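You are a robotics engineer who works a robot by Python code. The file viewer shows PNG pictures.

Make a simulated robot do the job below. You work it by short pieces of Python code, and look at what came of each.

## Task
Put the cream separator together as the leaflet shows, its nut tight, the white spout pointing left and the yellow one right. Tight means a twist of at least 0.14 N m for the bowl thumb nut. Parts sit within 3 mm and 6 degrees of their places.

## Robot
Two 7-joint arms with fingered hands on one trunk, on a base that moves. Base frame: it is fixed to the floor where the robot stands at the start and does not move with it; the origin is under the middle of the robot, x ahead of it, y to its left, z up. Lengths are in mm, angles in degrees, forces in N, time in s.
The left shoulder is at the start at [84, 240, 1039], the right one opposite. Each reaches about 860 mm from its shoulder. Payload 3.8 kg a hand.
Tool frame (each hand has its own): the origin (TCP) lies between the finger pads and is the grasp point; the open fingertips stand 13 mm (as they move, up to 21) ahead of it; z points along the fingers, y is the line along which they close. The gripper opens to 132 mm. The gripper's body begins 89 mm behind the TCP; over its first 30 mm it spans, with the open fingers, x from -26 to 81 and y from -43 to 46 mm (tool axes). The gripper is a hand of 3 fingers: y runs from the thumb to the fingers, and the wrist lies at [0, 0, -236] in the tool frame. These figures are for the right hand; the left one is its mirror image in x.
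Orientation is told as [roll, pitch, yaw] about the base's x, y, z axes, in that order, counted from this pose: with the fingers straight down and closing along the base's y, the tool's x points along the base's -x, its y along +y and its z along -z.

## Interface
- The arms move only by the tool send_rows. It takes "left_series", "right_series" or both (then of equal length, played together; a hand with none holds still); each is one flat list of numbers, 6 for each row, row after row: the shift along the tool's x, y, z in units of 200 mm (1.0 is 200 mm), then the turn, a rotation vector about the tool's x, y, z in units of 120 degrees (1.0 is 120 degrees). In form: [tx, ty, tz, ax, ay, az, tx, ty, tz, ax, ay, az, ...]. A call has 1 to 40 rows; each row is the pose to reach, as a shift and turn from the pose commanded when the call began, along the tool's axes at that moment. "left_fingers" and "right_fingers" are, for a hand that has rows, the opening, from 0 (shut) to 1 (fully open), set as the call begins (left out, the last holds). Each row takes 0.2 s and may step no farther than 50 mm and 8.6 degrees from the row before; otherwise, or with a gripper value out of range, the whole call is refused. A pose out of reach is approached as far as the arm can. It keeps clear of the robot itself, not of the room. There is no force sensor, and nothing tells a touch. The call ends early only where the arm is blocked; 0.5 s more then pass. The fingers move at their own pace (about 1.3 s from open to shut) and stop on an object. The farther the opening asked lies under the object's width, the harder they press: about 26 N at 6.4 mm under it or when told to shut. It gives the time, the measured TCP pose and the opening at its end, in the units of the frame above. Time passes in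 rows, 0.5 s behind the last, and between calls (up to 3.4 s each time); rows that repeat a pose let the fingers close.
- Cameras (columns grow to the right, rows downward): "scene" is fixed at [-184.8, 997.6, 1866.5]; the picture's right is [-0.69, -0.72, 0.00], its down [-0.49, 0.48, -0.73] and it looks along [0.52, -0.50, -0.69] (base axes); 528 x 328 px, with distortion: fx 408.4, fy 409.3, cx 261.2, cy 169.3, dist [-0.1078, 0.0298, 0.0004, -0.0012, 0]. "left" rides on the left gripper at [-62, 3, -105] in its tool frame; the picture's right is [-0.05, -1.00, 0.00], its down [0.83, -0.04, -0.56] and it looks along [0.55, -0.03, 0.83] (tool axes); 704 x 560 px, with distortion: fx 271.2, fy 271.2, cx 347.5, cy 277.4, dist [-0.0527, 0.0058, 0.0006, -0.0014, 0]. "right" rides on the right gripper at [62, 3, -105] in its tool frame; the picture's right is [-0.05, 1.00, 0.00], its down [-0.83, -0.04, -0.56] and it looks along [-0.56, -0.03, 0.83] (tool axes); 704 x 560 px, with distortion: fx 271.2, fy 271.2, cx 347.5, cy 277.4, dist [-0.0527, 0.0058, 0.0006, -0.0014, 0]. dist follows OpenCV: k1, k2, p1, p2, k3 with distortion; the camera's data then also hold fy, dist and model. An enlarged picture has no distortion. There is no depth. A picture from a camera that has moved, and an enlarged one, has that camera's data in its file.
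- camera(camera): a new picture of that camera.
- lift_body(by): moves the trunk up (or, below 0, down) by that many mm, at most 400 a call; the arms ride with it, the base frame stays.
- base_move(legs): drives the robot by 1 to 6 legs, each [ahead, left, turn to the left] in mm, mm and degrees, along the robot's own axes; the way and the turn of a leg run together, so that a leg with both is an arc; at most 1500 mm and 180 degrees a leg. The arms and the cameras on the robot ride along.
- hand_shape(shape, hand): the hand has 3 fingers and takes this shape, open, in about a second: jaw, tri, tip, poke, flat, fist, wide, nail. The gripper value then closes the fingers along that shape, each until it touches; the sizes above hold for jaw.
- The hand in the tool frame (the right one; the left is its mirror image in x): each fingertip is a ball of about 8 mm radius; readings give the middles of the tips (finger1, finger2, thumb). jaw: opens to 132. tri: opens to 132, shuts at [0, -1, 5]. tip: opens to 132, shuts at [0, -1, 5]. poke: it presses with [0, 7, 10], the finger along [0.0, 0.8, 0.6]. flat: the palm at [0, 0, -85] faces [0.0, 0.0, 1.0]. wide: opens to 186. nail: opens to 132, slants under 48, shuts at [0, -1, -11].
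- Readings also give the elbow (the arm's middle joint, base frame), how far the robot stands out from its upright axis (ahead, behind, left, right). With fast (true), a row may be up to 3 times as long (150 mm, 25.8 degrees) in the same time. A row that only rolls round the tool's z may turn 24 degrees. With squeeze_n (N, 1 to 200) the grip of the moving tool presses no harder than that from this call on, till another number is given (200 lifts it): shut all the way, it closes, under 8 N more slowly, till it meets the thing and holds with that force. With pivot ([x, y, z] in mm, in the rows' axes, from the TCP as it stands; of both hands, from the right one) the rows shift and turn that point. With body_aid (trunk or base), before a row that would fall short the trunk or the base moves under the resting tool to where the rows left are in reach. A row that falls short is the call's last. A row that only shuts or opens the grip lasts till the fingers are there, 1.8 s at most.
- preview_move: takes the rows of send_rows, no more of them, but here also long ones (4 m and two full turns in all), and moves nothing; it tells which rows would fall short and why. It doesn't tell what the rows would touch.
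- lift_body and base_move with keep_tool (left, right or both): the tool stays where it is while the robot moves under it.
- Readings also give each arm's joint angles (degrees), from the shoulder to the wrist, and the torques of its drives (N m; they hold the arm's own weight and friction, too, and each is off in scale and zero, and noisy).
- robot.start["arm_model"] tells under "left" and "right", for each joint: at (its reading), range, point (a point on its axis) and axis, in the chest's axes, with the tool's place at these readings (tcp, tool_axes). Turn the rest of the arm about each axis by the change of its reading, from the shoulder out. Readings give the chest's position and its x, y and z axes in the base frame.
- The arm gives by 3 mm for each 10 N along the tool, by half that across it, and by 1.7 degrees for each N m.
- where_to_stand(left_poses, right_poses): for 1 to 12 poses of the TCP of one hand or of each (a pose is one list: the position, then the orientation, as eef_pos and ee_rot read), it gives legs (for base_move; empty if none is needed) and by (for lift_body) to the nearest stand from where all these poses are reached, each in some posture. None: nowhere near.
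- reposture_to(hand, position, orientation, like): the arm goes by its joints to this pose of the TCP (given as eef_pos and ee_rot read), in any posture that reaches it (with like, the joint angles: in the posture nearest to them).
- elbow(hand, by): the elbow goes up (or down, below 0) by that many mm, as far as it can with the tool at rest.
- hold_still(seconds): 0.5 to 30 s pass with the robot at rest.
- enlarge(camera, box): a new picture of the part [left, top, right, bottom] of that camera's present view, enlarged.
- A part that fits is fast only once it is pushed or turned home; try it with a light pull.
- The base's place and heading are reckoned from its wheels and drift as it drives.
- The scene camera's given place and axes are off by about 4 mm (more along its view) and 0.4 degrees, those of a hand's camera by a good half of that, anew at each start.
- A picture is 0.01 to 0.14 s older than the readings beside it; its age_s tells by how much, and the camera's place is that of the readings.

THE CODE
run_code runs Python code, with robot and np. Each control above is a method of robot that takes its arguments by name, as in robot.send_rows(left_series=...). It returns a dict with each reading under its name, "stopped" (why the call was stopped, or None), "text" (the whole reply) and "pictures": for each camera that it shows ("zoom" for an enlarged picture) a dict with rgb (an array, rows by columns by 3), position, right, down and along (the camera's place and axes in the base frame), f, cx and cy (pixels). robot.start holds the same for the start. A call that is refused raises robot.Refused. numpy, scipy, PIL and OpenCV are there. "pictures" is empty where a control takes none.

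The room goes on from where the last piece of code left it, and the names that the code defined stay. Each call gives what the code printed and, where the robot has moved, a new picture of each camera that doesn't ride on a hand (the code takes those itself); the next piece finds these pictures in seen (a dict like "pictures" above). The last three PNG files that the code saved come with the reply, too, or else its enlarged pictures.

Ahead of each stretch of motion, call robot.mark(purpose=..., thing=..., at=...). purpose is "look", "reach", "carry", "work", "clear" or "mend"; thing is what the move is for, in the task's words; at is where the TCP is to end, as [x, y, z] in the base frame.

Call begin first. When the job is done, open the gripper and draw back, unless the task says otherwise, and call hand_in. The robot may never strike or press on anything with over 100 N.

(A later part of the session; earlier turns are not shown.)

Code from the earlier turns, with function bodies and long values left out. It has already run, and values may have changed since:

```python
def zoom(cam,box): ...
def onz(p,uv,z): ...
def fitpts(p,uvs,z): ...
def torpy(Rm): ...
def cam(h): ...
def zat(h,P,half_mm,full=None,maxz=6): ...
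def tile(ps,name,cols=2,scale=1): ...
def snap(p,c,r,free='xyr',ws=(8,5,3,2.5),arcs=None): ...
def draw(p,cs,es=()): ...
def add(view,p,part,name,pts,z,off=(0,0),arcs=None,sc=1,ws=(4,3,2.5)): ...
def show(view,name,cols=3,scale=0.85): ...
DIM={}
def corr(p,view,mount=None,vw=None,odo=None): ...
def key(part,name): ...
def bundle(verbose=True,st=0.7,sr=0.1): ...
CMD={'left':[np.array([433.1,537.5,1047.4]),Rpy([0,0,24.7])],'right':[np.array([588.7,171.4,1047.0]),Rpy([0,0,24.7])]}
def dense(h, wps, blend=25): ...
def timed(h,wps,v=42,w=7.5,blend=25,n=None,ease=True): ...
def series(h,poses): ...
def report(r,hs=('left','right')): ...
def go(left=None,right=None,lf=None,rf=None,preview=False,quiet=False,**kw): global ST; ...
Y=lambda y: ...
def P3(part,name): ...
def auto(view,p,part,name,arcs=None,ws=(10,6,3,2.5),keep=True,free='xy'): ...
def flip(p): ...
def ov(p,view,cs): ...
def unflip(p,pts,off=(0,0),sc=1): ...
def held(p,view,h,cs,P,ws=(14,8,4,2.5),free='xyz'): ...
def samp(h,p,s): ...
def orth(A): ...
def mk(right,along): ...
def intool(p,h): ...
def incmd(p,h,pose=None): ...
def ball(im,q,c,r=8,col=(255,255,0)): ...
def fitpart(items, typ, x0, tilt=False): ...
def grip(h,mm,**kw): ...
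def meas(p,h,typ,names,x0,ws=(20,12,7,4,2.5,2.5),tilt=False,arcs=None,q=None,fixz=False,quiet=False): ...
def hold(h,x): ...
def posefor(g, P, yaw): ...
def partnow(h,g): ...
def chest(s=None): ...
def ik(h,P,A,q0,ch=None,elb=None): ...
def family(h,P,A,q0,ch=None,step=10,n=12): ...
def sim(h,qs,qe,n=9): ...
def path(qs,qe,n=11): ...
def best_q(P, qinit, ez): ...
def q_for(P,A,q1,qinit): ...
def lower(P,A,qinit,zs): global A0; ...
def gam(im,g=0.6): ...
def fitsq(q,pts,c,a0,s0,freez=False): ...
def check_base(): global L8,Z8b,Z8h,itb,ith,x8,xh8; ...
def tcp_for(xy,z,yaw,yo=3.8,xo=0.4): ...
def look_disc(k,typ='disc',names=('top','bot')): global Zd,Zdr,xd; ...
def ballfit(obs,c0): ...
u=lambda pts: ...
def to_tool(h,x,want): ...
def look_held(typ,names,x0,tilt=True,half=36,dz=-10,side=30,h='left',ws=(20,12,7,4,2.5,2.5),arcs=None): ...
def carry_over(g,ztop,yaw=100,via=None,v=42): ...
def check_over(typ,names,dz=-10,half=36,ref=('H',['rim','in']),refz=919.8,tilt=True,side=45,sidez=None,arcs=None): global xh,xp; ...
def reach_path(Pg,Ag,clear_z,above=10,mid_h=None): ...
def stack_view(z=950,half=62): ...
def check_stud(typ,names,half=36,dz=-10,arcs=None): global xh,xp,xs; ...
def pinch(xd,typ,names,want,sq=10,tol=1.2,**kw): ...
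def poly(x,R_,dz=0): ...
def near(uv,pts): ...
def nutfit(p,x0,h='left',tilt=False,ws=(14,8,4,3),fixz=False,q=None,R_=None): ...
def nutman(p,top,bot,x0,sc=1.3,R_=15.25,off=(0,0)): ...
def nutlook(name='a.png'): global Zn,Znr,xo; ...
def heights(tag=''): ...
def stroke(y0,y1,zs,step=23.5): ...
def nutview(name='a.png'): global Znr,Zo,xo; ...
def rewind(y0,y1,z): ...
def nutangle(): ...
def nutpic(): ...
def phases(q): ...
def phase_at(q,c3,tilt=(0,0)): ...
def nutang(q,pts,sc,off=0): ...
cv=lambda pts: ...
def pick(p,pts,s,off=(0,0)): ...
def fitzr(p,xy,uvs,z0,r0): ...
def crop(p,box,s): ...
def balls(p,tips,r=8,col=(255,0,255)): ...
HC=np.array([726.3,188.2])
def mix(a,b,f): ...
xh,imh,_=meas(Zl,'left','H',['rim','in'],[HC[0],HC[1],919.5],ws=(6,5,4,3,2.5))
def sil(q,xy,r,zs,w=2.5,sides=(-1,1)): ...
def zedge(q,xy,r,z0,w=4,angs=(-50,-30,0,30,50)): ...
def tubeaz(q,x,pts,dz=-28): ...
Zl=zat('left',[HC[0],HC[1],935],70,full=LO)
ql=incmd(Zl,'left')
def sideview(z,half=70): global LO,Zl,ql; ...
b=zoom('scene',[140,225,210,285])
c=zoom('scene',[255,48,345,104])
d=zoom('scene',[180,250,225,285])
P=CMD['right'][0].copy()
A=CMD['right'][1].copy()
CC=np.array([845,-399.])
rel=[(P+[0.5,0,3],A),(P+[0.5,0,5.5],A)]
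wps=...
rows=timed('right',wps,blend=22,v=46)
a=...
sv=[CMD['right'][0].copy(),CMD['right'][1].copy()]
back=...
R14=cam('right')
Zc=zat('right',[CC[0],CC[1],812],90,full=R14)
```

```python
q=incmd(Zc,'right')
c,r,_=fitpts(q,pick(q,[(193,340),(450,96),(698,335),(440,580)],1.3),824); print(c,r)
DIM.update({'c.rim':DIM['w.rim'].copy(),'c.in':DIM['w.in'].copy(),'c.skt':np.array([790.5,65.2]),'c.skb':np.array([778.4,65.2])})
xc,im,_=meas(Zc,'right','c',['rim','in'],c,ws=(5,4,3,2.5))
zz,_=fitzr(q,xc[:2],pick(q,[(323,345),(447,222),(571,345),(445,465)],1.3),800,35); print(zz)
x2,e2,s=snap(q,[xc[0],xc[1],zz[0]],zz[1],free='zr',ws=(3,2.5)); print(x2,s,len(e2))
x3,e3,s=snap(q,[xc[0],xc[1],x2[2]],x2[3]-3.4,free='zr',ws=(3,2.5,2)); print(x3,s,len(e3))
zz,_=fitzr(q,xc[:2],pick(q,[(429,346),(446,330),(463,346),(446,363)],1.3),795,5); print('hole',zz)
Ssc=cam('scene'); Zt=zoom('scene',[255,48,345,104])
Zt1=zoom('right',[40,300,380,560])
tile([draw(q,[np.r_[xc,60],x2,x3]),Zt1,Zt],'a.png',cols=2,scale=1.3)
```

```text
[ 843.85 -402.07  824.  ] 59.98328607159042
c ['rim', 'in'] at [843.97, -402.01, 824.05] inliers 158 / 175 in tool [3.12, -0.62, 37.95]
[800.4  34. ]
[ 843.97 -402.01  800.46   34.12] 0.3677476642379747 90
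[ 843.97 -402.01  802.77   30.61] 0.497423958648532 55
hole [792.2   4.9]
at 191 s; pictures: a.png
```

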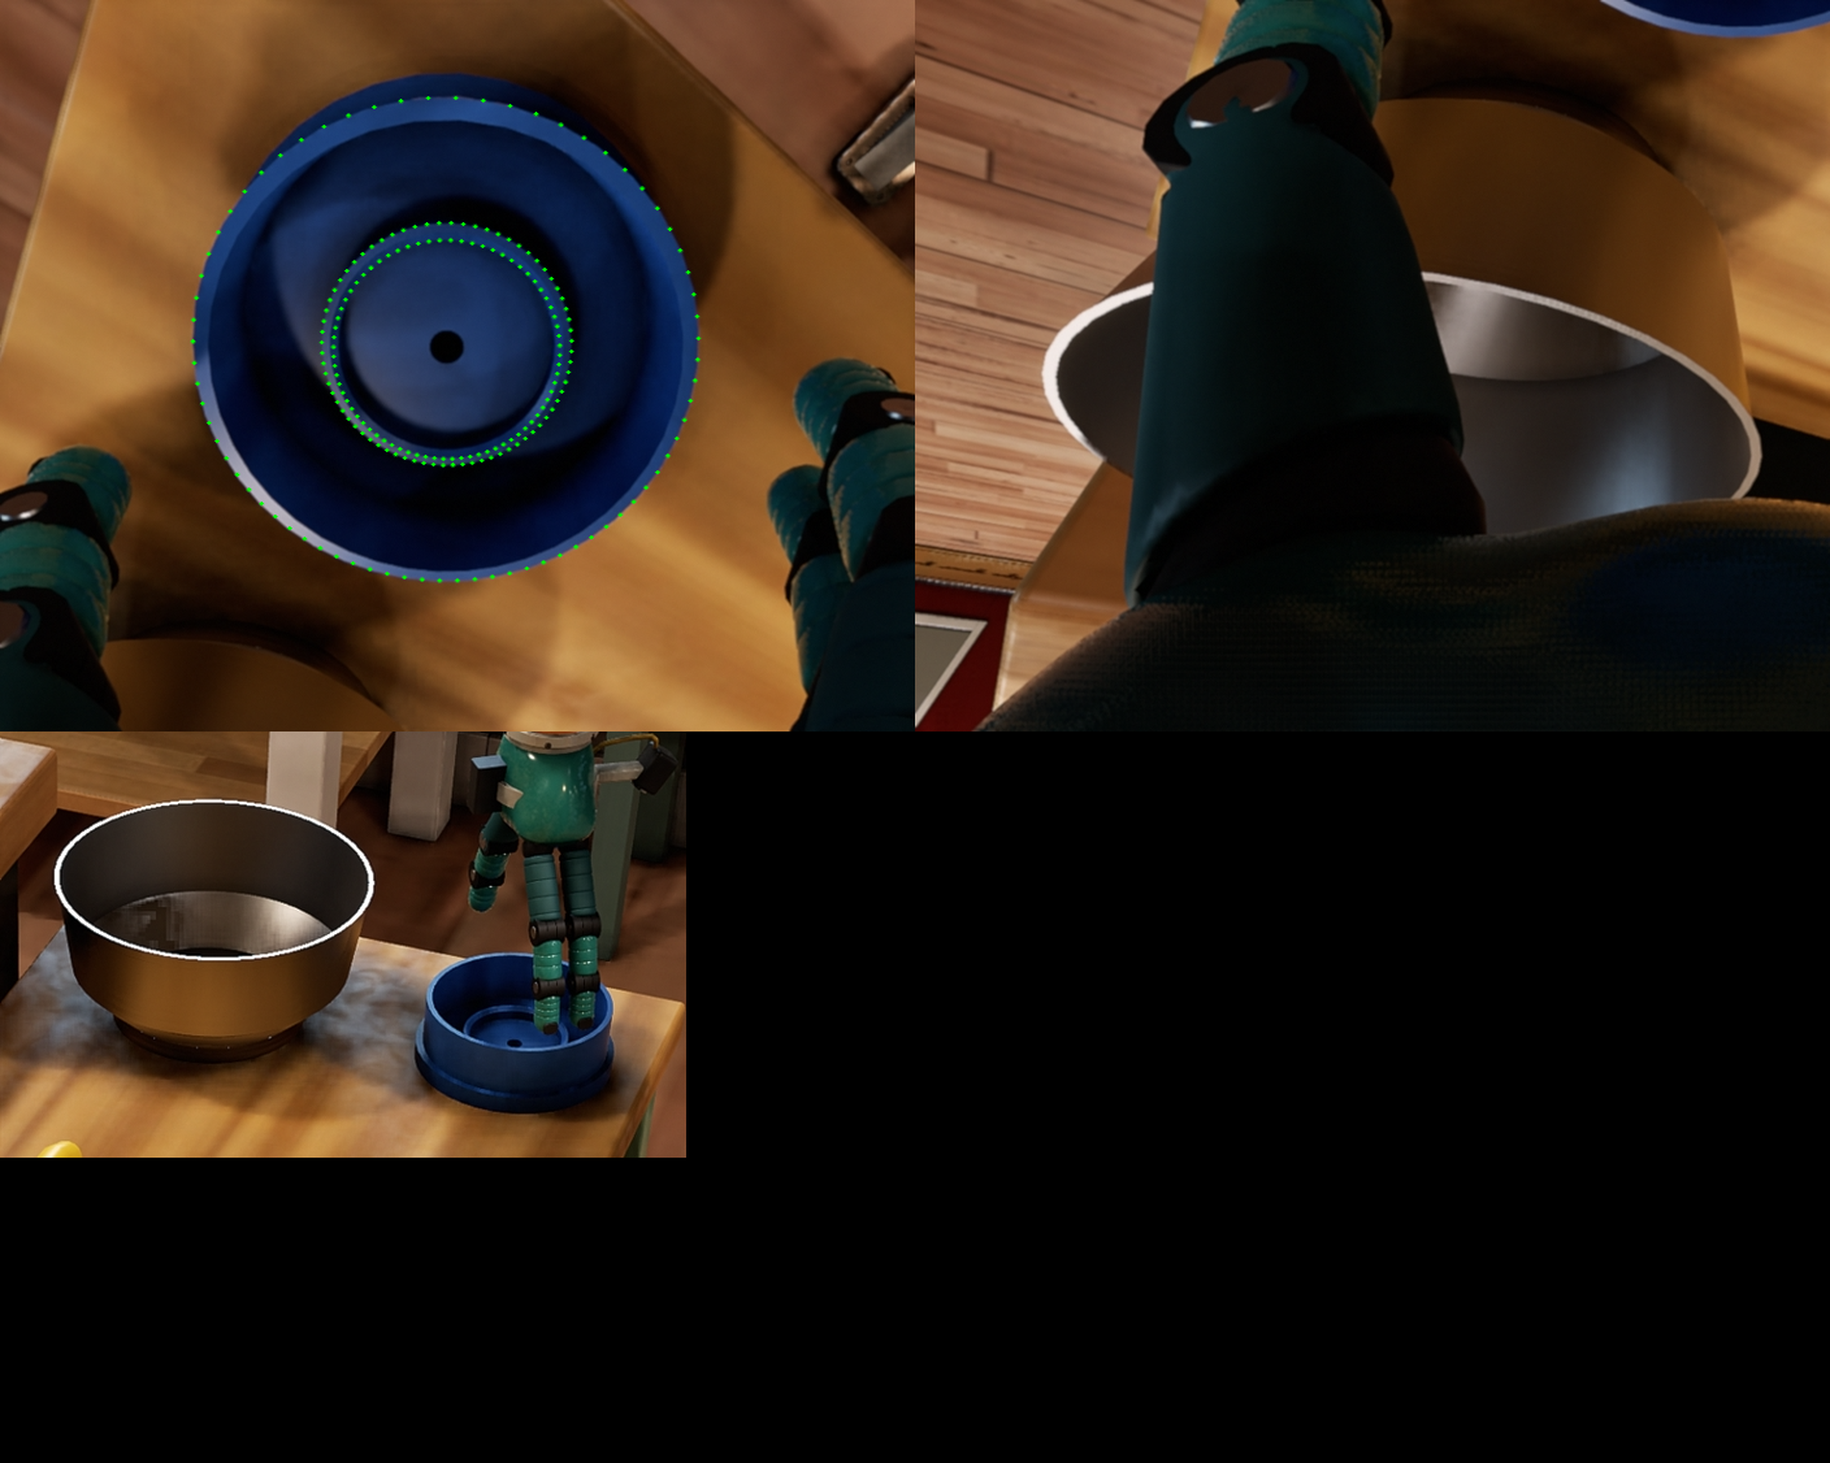

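```python
qt1=incmd(Zt1,'right'); qt0=incmd(R14,'right')
DIM.update({'c.io':np.array([800.4,34.1]),'c.ii':np.array([800.4,30.6]),'c.hole':np.array([792.2,4.9])})
Pg,Ag=tcp_for(xc[:2],818.5,60,yo=0.0,xo=-0.3)
robot.mark(purpose='reach',thing='float chamber',at=[float(v) for v in Pg])
rows=[(np.r_[mix(CMD['right'][0][:2],Pg[:2],0.75),850],Ag),(np.r_[Pg[:2],830],Ag),(Pg,Ag)]
go(right=rows)
R14=cam('right'); Zc=zat('right',[xc[0],xc[1],812],85,full=R14)
xc1,im,_=meas(Zc,'right','c',['rim','in','io'],xc,ws=(12,8,5,4,3,2.5))
qt2=incmd(R14,'right'); qt3=incmd(zoom('right',[40,300,380,560]),'right')
e=CMD['right'][1].T@(xc1-CMD['right'][0])
if abs(e[0])<2.5 and abs(e[1])<2.5:
    grip('right',100,squeeze_n=20)
    R14=cam('right'); Zc=zat('right',[xc[0],xc[1],812],85,full=R14)
    xc2,im,_=meas(Zc,'right','c',['rim','in','io'],xc1,ws=(8,5,4,3,2.5),tilt=True)
tile([im],'a.png',cols=1,scale=1.3)
```

```text
right pos [ 845.1 -402.   819.9] rot [0.0, 0.0, 60.2] meas-cmd [1.28 0.27 1.4 ] [0.0, 0.0, 0.2] w 131.1 tips [[12.2, 74.6, 5.3], [-12.4, 73.6, 4.8], [0.4, -75.4, 4.0]] 
   q [108.6, 123.0, -99.3, 98.5, 105.8, -71.9, -129.8] tq [2.84, 3.7, 6.53, -1.11, -0.05, 0.11, 0.12] elbow [569.0, -474.6, 1141.8]
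t 192.4 stopped None chest [308.8, 6.8, 1047.6]
c ['rim', 'in', 'io'] at [842.54, -401.37, 823.09] inliers 240 / 267 in tool [-0.14, 1.56, -4.59]
right pos [ 844.9 -402.2  820.3] rot [-0.1, 0.0, 60.2] meas-cmd [1.08 0.07 1.8 ] [-0.05, -0.09, 0.2] w 115.1 tips [[12.3, 63.4, 5.6], [-12.3, 64.5, 5.6], [-0.3, -63.9, 5.4]] 
   q [108.6, 123.1, -99.3, 98.6, 105.7, -71.8, -129.7] tq [2.84, 2.79, 5.85, -0.97, -0.11, 0.15, 0.06] elbow [565.1, -475.5, 1141.8]
t 193.7 stopped None chest [308.7, 6.8, 1047.6]
c ['rim', 'in', 'io'] at [843.01, -400.86, 822.99, -0.27, -0.17] inliers 238 / 258 in tool [-0.82, 1.41, -4.49]
at 194 s; pictures: scene, a.png
```

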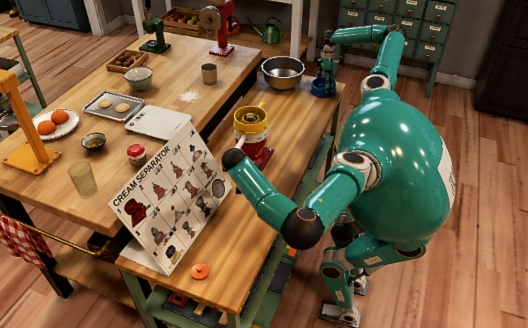

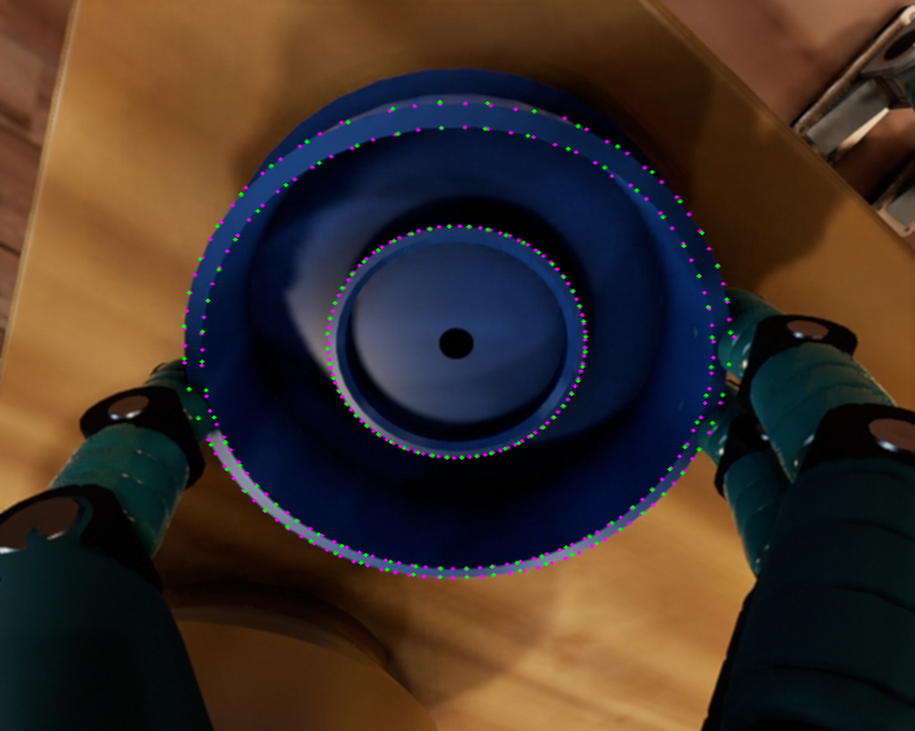

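```python
gc=hold('right',xc2[:3]); gc=(gc[0]*[1,0.5,1],gc[1])
Pe,Ae=posefor(gc,[726.2,188.6,998.5+44.5],122)
robot.mark(purpose='carry',thing='float chamber',at=[float(Pe[0]),float(Pe[1]),1023.0])
wps=[(Pg+[0,0,60],Y(60)),(np.r_[mix(Pg[:2],Pe[:2],0.6),1048],Y(98)),(np.r_[mix(Pg[:2],Pe[:2],0.93),1052],Y(119)),(Pe,Ae)]
rows=timed('right',wps,blend=20,v=42); print(len(rows))
for P,A in rows: print(np.round(P).tolist(),round(torpy(A)[2]),'d',round(np.linalg.norm(P[:2]-HC)),'bottom',round(P[2]-40))
r=go(right=rows,preview=True)
```

```text
19
[844.0, -402.0, 835.0] 60 d 602 bottom 795
[844.0, -401.0, 867.0] 60 d 601 bottom 827
[838.0, -373.0, 893.0] 63 d 572 bottom 853
[831.0, -337.0, 910.0] 67 d 535 bottom 870
[824.0, -301.0, 927.0] 71 d 499 bottom 887
[817.0, -265.0, 944.0] 75 d 462 bottom 904
[810.0, -229.0, 961.0] 79 d 425 bottom 921
[802.0, -193.0, 979.0] 82 d 389 bottom 939
[795.0, -157.0, 996.0] 86 d 352 bottom 956
[788.0, -121.0, 1013.0] 90 d 315 bottom 973
[781.0, -85.0, 1030.0] 94 d 279 bottom 990
[774.0, -48.0, 1046.0] 98 d 241 bottom 1006
[766.0, -9.0, 1049.0] 102 d 201 bottom 1009
[758.0, 31.0, 1050.0] 107 d 160 bottom 1010
[750.0, 71.0, 1050.0] 111 d 120 bottom 1010
[743.0, 111.0, 1051.0] 115 d 79 bottom 1011
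[735.0, 150.0, 1050.0] 119 d 39 bottom 1010
[730.0, 176.0, 1043.0] 121 d 13 bottom 1003
[727.0, 188.0, 1039.0] 122 d 1 bottom 999
19 rows: every row is in reach
right fingertips at the last pose, as now bent (base frame): [[679.0, 145.0, 1033.0], [666.0, 165.0, 1033.0], [781.0, 223.0, 1033.0]]
at 194 s; pictures: scene
```

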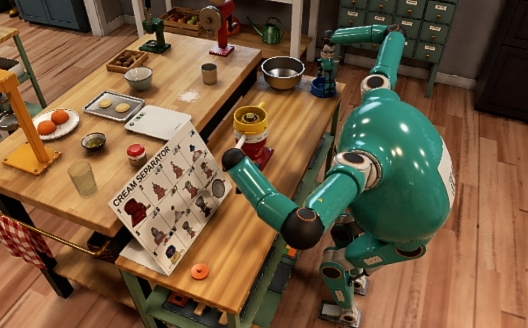

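```python
go(right=rows)
R15=cam('right'); Zc=zat('right',[HC[0],HC[1],1025],90,full=R15)
xc3,im,_=meas(Zc,'right','c',['rim','in','io'],partnow('right',gc)[:3],ws=(8,5,4,3,2.5),tilt=True)
sideview(1000)
o,n=sil(ql,xh[:2],65,[1008,1005,1002],w=3.5); print('blue skirt\n',o)
o,n=sil(ql,xh[:2],60,[989,985,980],w=2); print('yellow\n',o)
print('top',zedge(ql,xh[:2],60,1043,w=4,angs=(-30,0,30)),'skirt bottom',zedge(ql,xh[:2],65,998.5,w=4,angs=(-60,-30,0,30,60)))
Ze=zoom('right',[230,20,470,200])
tile([im,flip(Zl),Ze,R15],'a.png',cols=2,scale=1.3)
```

```text
right pos [ 725.3  189.3 1038.8] rot [-0.1, 0.1, 122.0] meas-cmd [-1.93  1.02  0.29] [-0.03, -0.14, 0.0] w 114.4 tips [[12.3, 63.4, 5.6], [-12.3, 64.5, 5.6], [-0.3, -63.9, 5.4]] 
   q [138.9, 42.6, -72.2, 80.0, 111.1, -104.5, -115.4] tq [15.78, 4.4, 6.94, -1.33, -0.02, 0.13, 0.07] elbow [731.7, -97.5, 1189.5]
t 198.2 stopped None chest [309.3, 7.4, 1046.3]
c ['rim', 'in', 'io'] at [725.66, 188.67, 1043.04, -0.26, 0.11] inliers 237 / 251 in tool [-1.16, 1.12, -4.54]
blue skirt
 [[1008.     65.25   65.25    0.     65.25]
 [1005.     65.3    65.25   -0.02   65.27]
 [1002.     65.35   65.25   -0.05   65.3 ]]
yellow
 [[989.    60.4   60.75   0.17  60.57]
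 [985.    60.4   60.65   0.12  60.52]
 [980.    61.75  60.95  -0.4   61.35]]
top [1043.85 1045.25 1044.2 ] skirt bottom [996.85 999.   999.3  994.85 997.45]
at 198 s; pictures: scene, a.png
```

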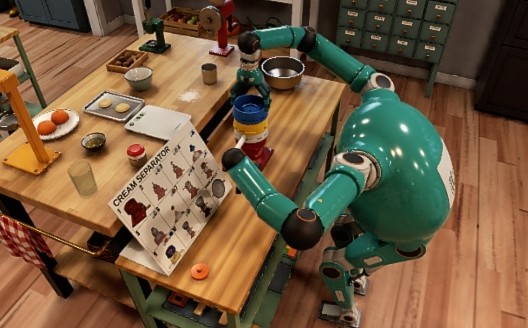

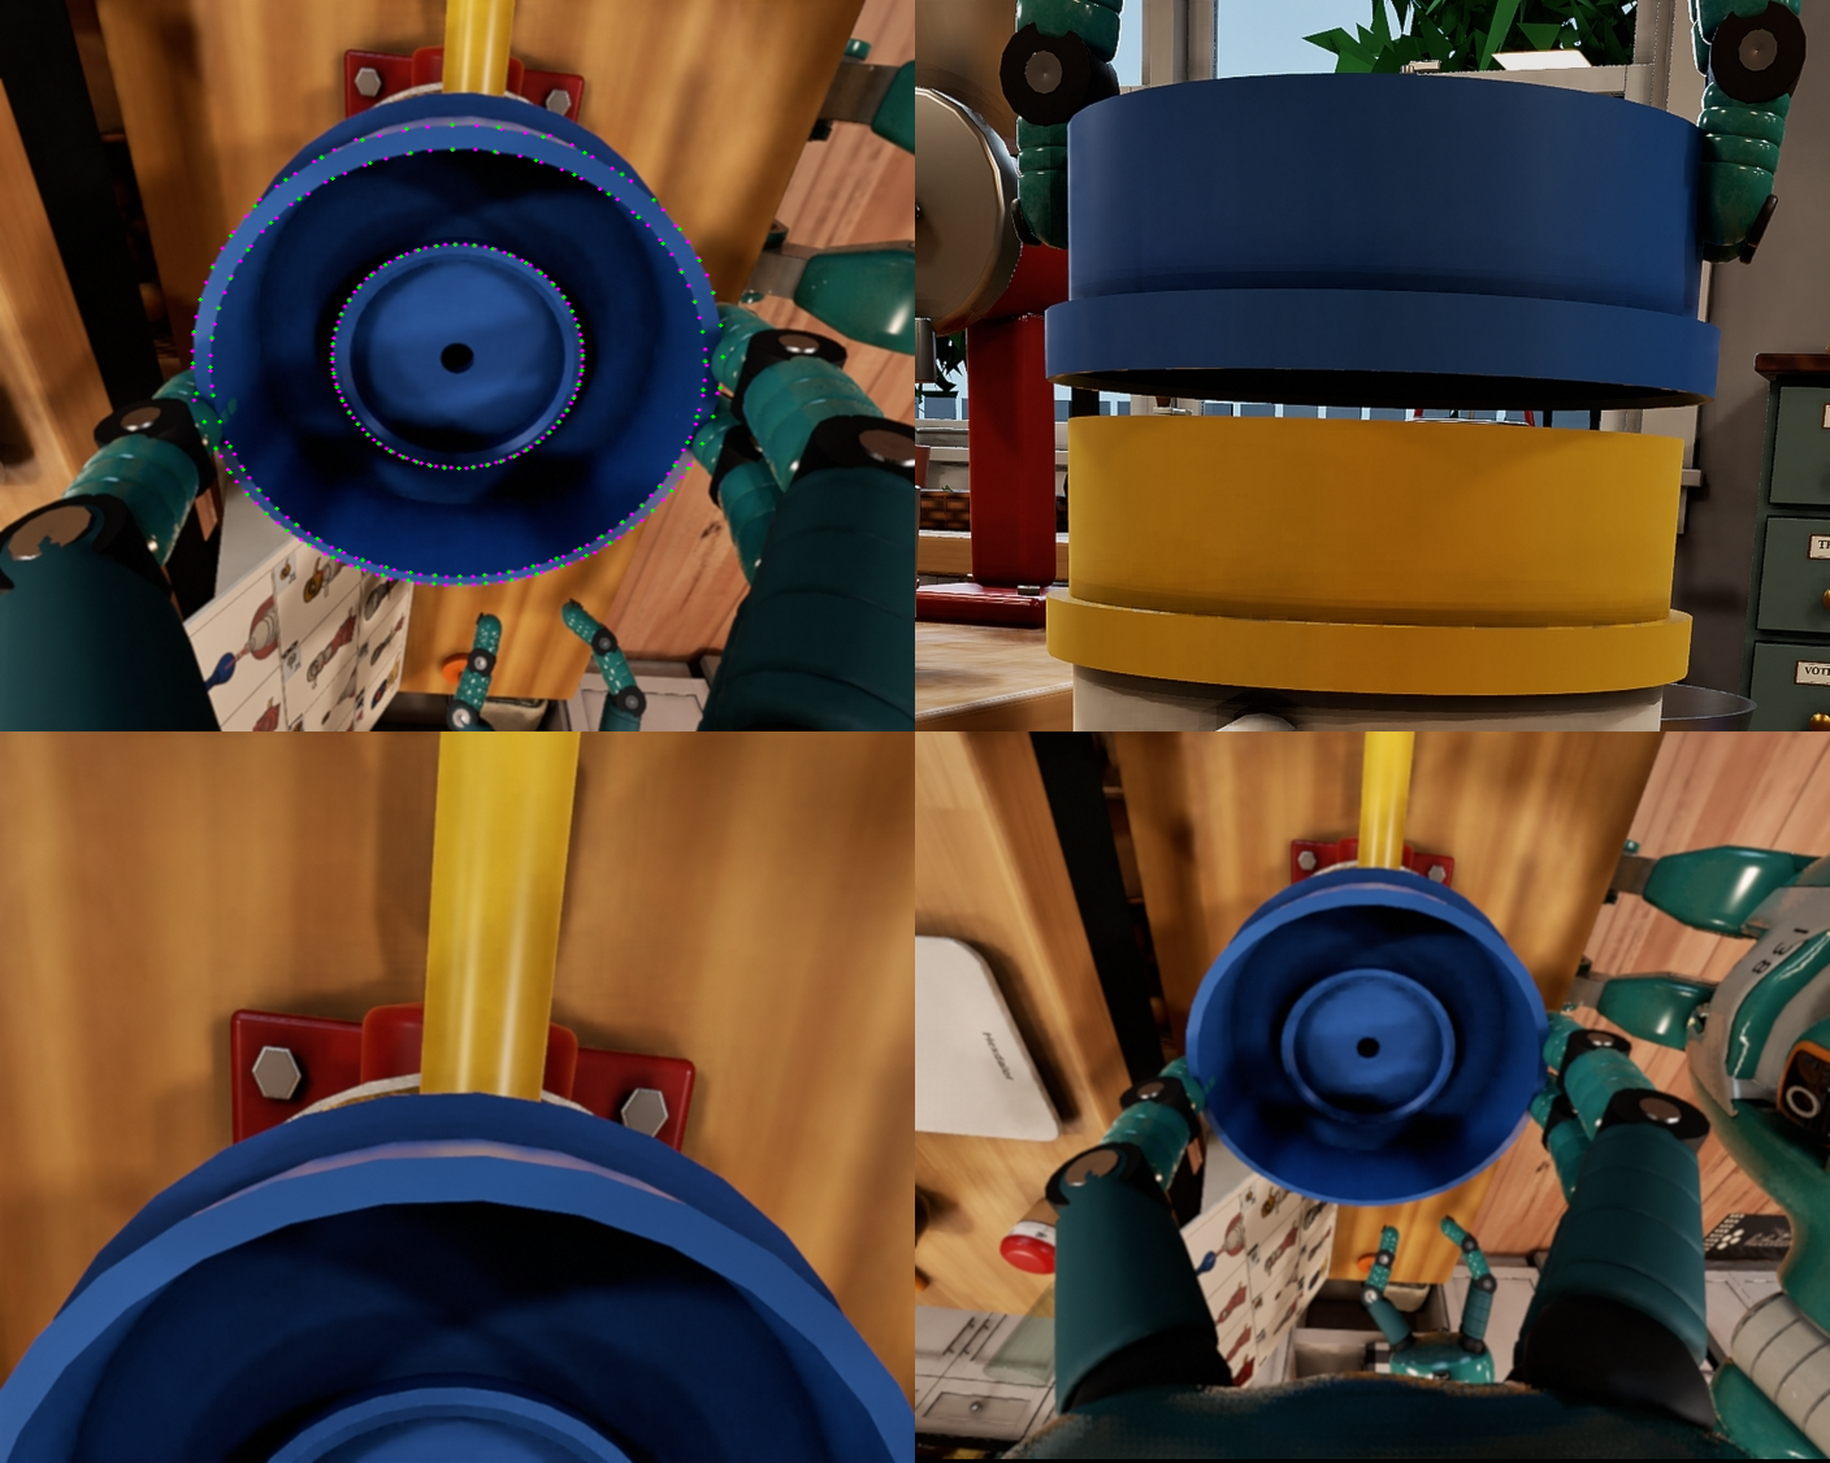

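```python
qe=incmd(Ze,'right'); print('cam r',np.linalg.norm(qe['position'][:2]-xc3[:2]))
Ze2=zoom('right',[300,85,418,135]); qe2=incmd(Ze2,'right')
tile([gam(Ze2['rgb'],0.8) if False else Ze2],'a.png',cols=1,scale=2.5)
pw=pick(qe,[(310,1107-731),(360,1085-731),(410,1075-731),(560,1095-731),(585,1108-731)],1.3); pb=pick(qe,[(310,1120-731),(400,1099-731),(470,1093-731),(570,1105-731),(650,1137-731)],1.3)
for nm,pp,z in(('white top',pw,923.6),('white bot',pw,911.8),('blue top',pb,1010.6),('blue bot',pb,998.6)):
    P=onz(qe,pp,z); print(nm,np.linalg.norm(P[:,:2]-xc3[:2],axis=1))
```

```text
cam r 65.5434875442804
white top [66.24 66.45 66.32 66.29 66.1 ]
white bot [66.57 66.61 66.38 66.53 66.44]
blue top [63.52 63.77 64.15 64.45 64.21]
blue bot [63.54 63.63 64.02 64.51 64.54]
at 198 s; pictures: a.png
```

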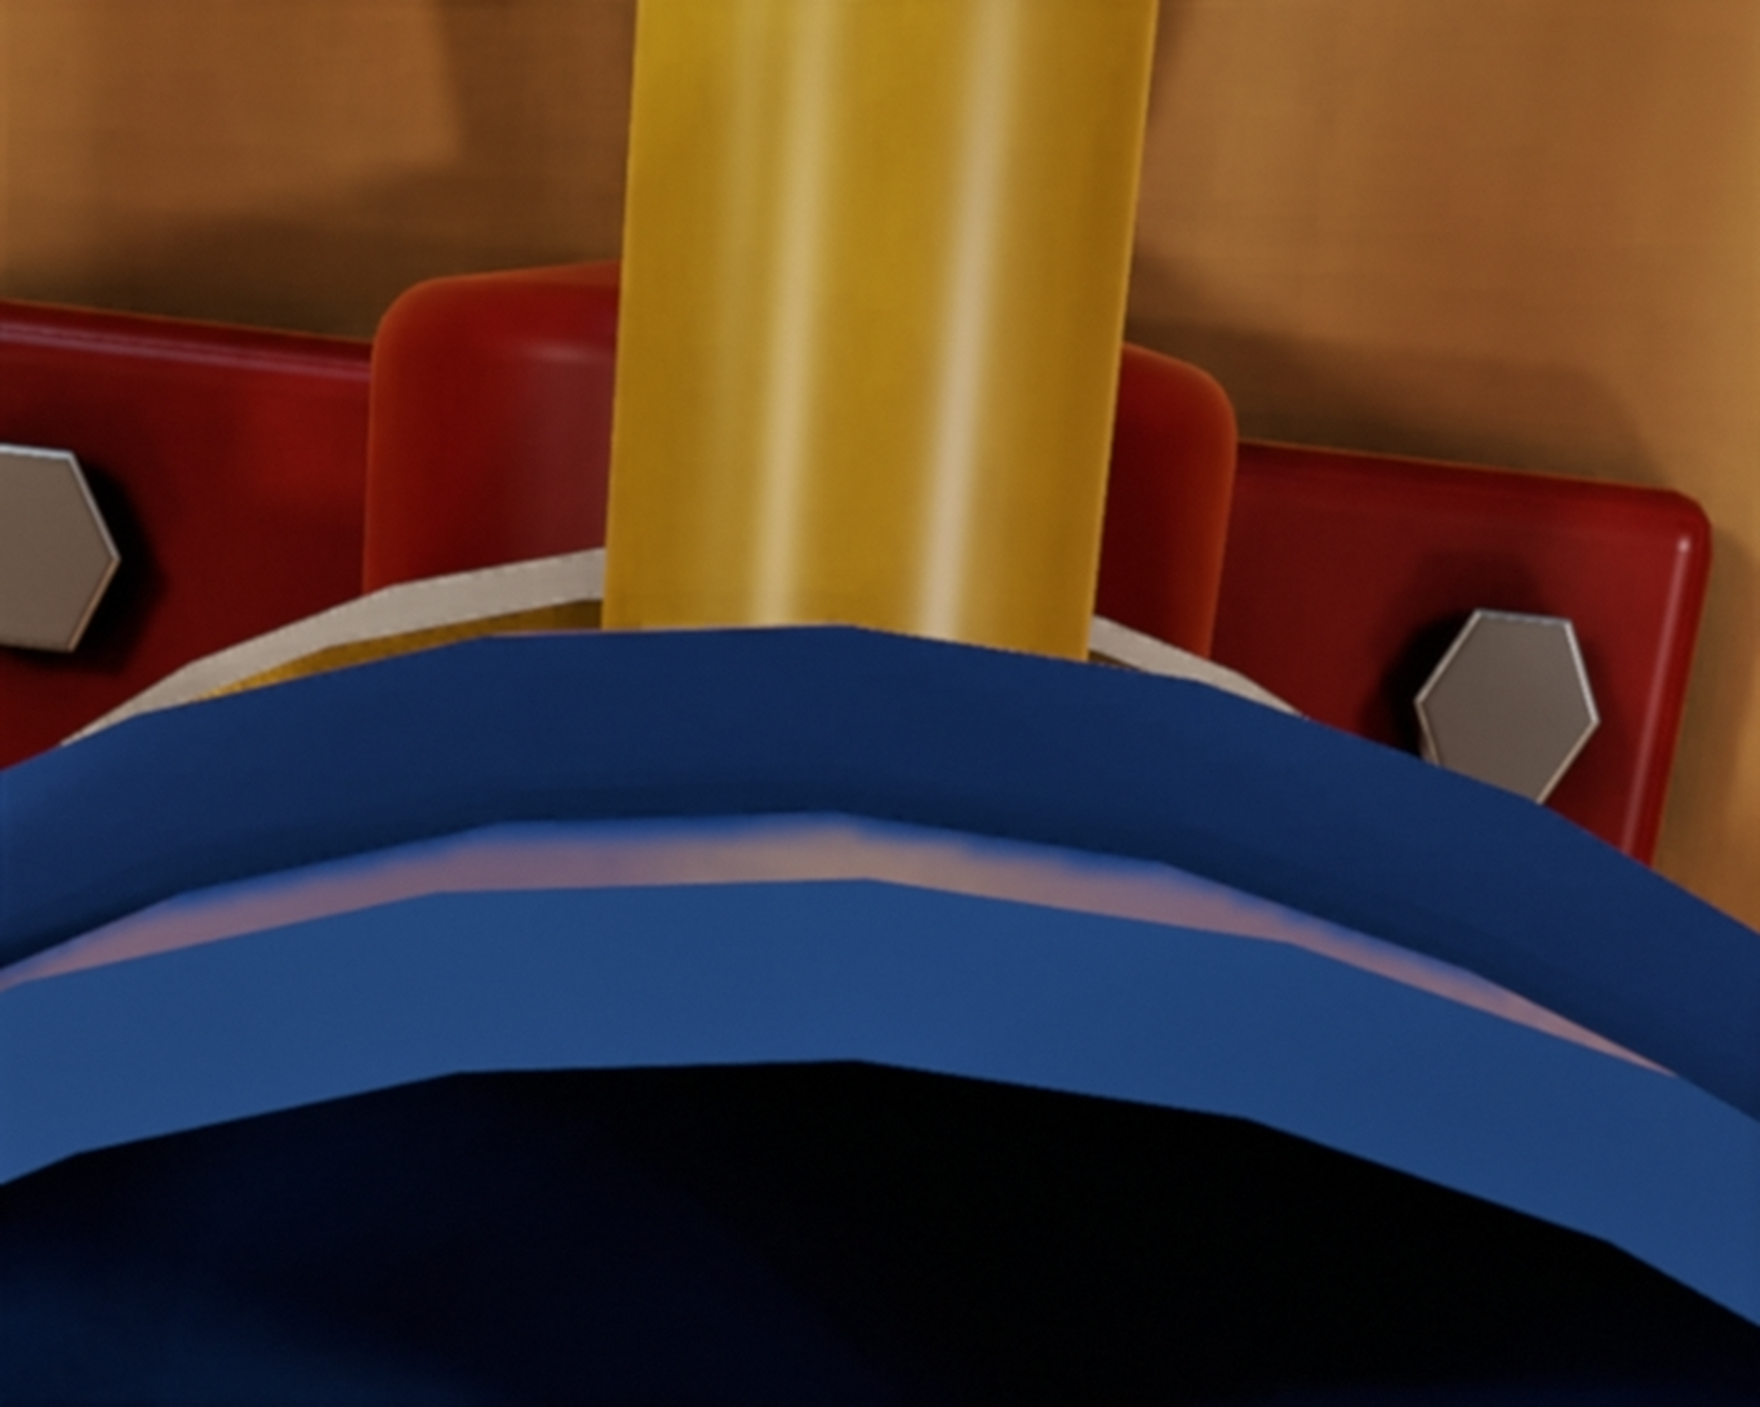

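```python
for nm,pp,z in(('white',[(190,665),(390,585),(600,548),(1100,617)],923.6),('yellow',[(330,650),(450,617),(600,598),(1100,650)],959.4),('blue',[(140,715),(490,636),(850,626),(1205,683),(1540,803)],1010.6)):
    P=onz(qe2,pick(qe2,pp,2.5),z); d=P[:,:2]-xc3[:2]; print(nm,np.linalg.norm(d,axis=1),np.degrees(np.arctan2(d[:,1],d[:,0])))
```

```text
white [66.41 66.56 66.48 66.11] [-39.23 -47.86 -56.38 -76.71]
yellow [64.61 64.75 64.69 64.63] [-47.43 -51.73 -56.95 -74.38]
blue [64.18 64.25 64.27 64.31 64.39] [-46.1  -55.18 -64.21 -73.26 -82.38]
at 198 s; pictures: none, as the robot has not moved
```

```python
P=CMD['right'][0].copy()+[0.5,-0.55,0]; A=CMD['right'][1]
go(right=[(P+[0,0,-dz],A) for dz in (3,6.5,10,13.5,16,18.3)])
sideview(995)
o,n=sil(ql,xh[:2],65,[993,990,987],w=2.5); print('blue skirt\n',o)
print('top',zedge(ql,xh[:2],60,1028,w=2.5,angs=(-30,0,30)),'skirt bottom',zedge(ql,xh[:2],65,983.5,w=3,angs=(-60,-30,0,30,60)))
R15=cam('right'); Ze2=zoom('right',[300,85,418,135])
tile([flip(Zl),Ze2],'a.png',cols=2,scale=1.3)
```

```text
right pos [ 726.9  189.  1023.3] rot [-0.1, 0.0, 121.9] meas-cmd [-0.83  1.27  3.09] [0.05, -0.08, -0.1] w 114.2 tips [[11.7, 62.9, 5.9], [-12.3, 64.5, 5.6], [-0.1, -65.3, 4.6]] 
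   q [137.0, 43.3, -72.8, 82.2, 110.1, -102.5, -114.9] tq [12.78, 3.22, 4.73, -0.48, -0.02, 0.21, 0.1] elbow [734.4, -101.6, 1184.2]
t 199.5 stopped None chest [307.4, 7.2, 1049.2]
blue skirt
 [[993.    64.6   65.35   0.37  64.97]
 [990.    64.65  65.35   0.35  65.  ]
 [987.    64.6   65.35   0.37  64.97]]
top [1028.05 1028.3  1028.2 ] skirt bottom [982.85 983.5  983.7  983.8  983.85]
at 200 s; pictures: scene, a.png
```

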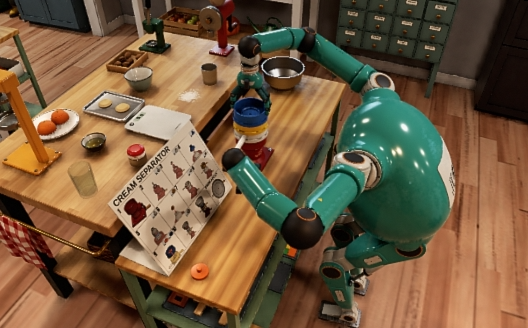

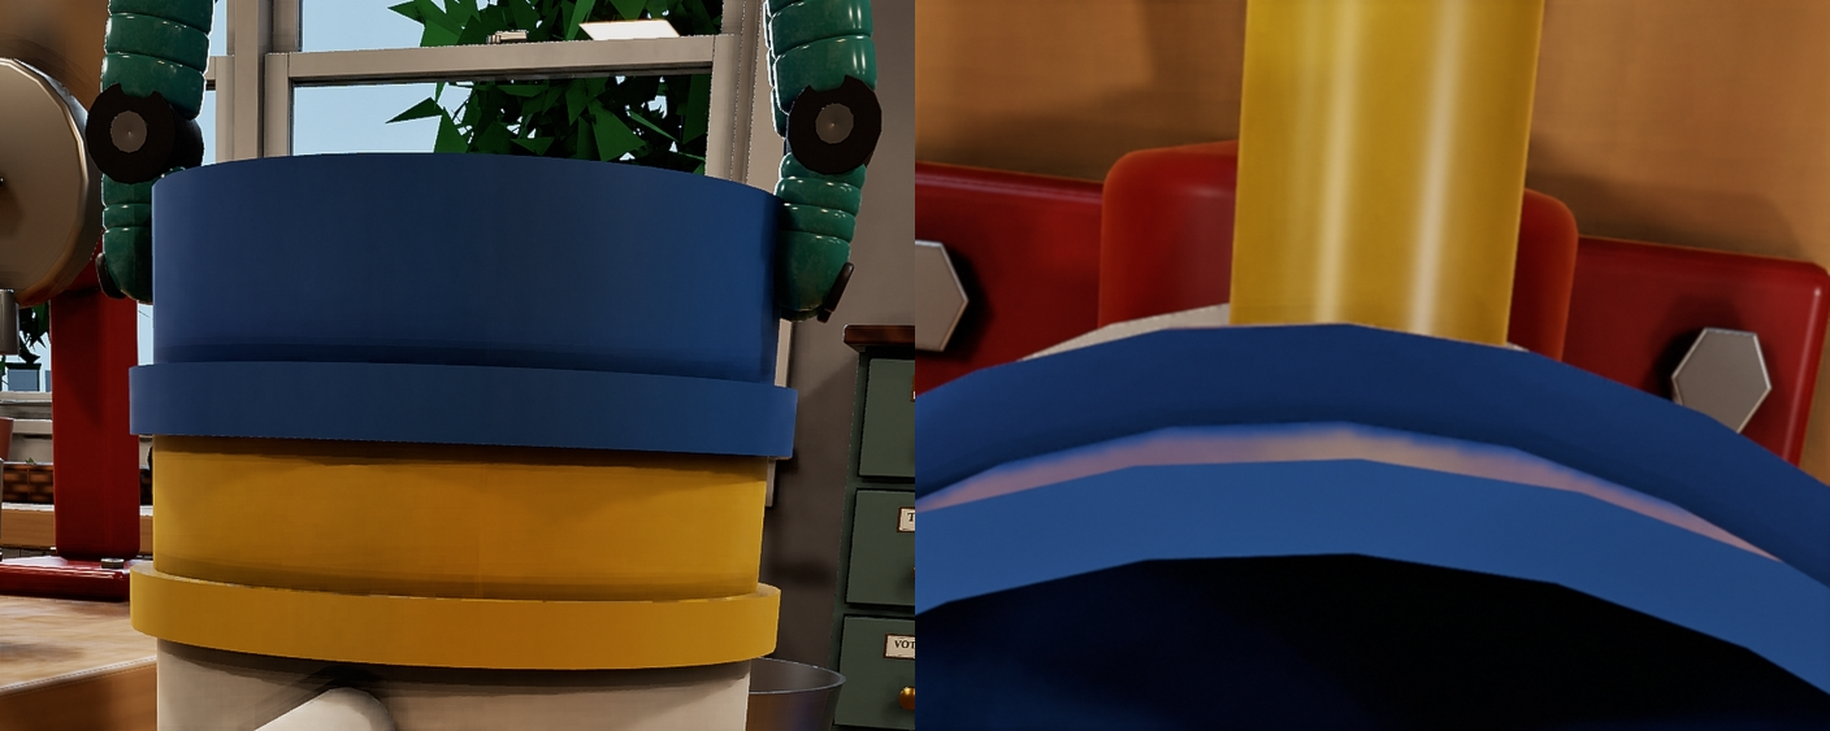

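```python
Ssc=cam('scene'); Zt=zoom('scene',[250,45,338,100]); 
c,r,_=fitpts(qt1,pick(qt1,[(1043,372),(1120,289),(1450,272),(1650,330),(1761,450),(1090,455)],1.3,(915,0)),877.5); print(c,r)
x1,e1,s=snap(qt1,c,r,ws=(4,3,2.5)); print(x1,s,len(e1))
x3,e3,s=snap(qt3,x1[:3],x1[3],ws=(12,8,4,3,2.5)); print(x3,s,len(e3))
tile([Zt,draw(qt1,[x1],[e1]),draw(qt3,[x3],[e3])],'a.png',cols=2,scale=1.3)
```

```text
[1031.83 -296.69  877.5 ] 108.29681637896064
[1032.21 -296.12  877.5   107.55] 0.36973366017885634 46
[1032.88 -291.03  877.5   111.25] 0.39594234871250306 22
at 200 s; pictures: a.png
```

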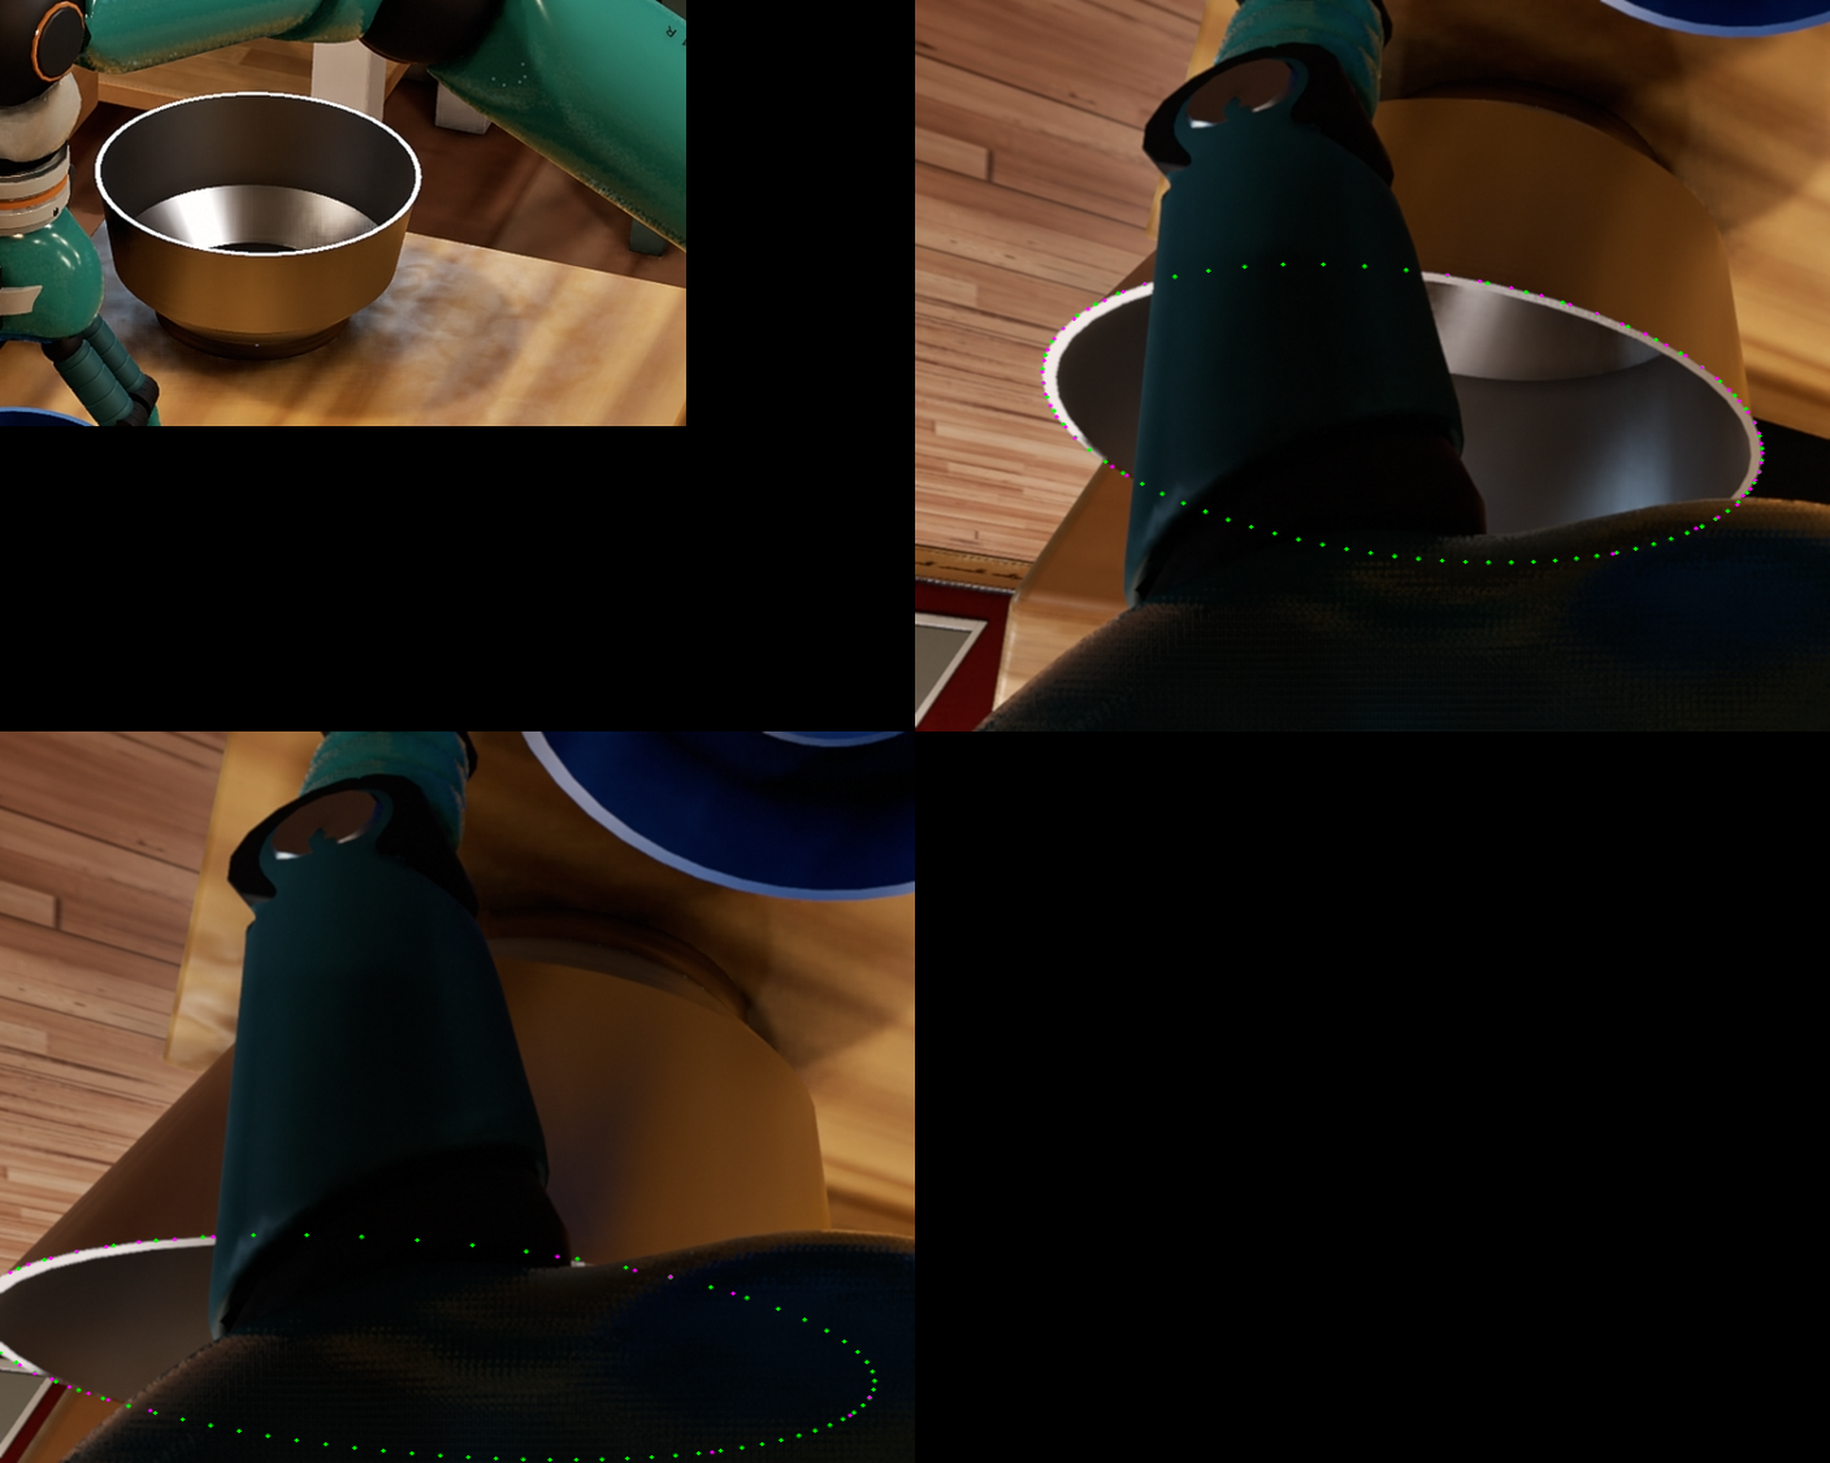

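```python
c,r,_=fitpts(Zt,pick(Zt,[(95,172),(260,92),(422,176),(260,256)],1.3),879.5); print(c,r)
xs,es,s=snap(Zt,c,r,ws=(2.5,2,1.5)); print(xs,s,len(es))
bigt=crop(Zt,(50,50,350,300),4)
tile([gam(draw(bigt,[xs]),0.7) if False else (255*(draw(bigt,[xs])/255.)**0.65)],'a.png',cols=1,scale=1.4)
x1,e1,s=snap(qt1,[1026,-298,879.5],xs[3],free='xyz',ws=(6,4,3,2.5)); print(x1,s,len(e1))
```

```text
[1016.02 -307.06  879.5 ] 103.7718917917309
[1017.08 -307.13  879.5   103.82] 0.17945932228581943 88
[1026.66 -297.99  878.88  103.82] 0.38361752753660305 31
at 200 s; pictures: a.png
```

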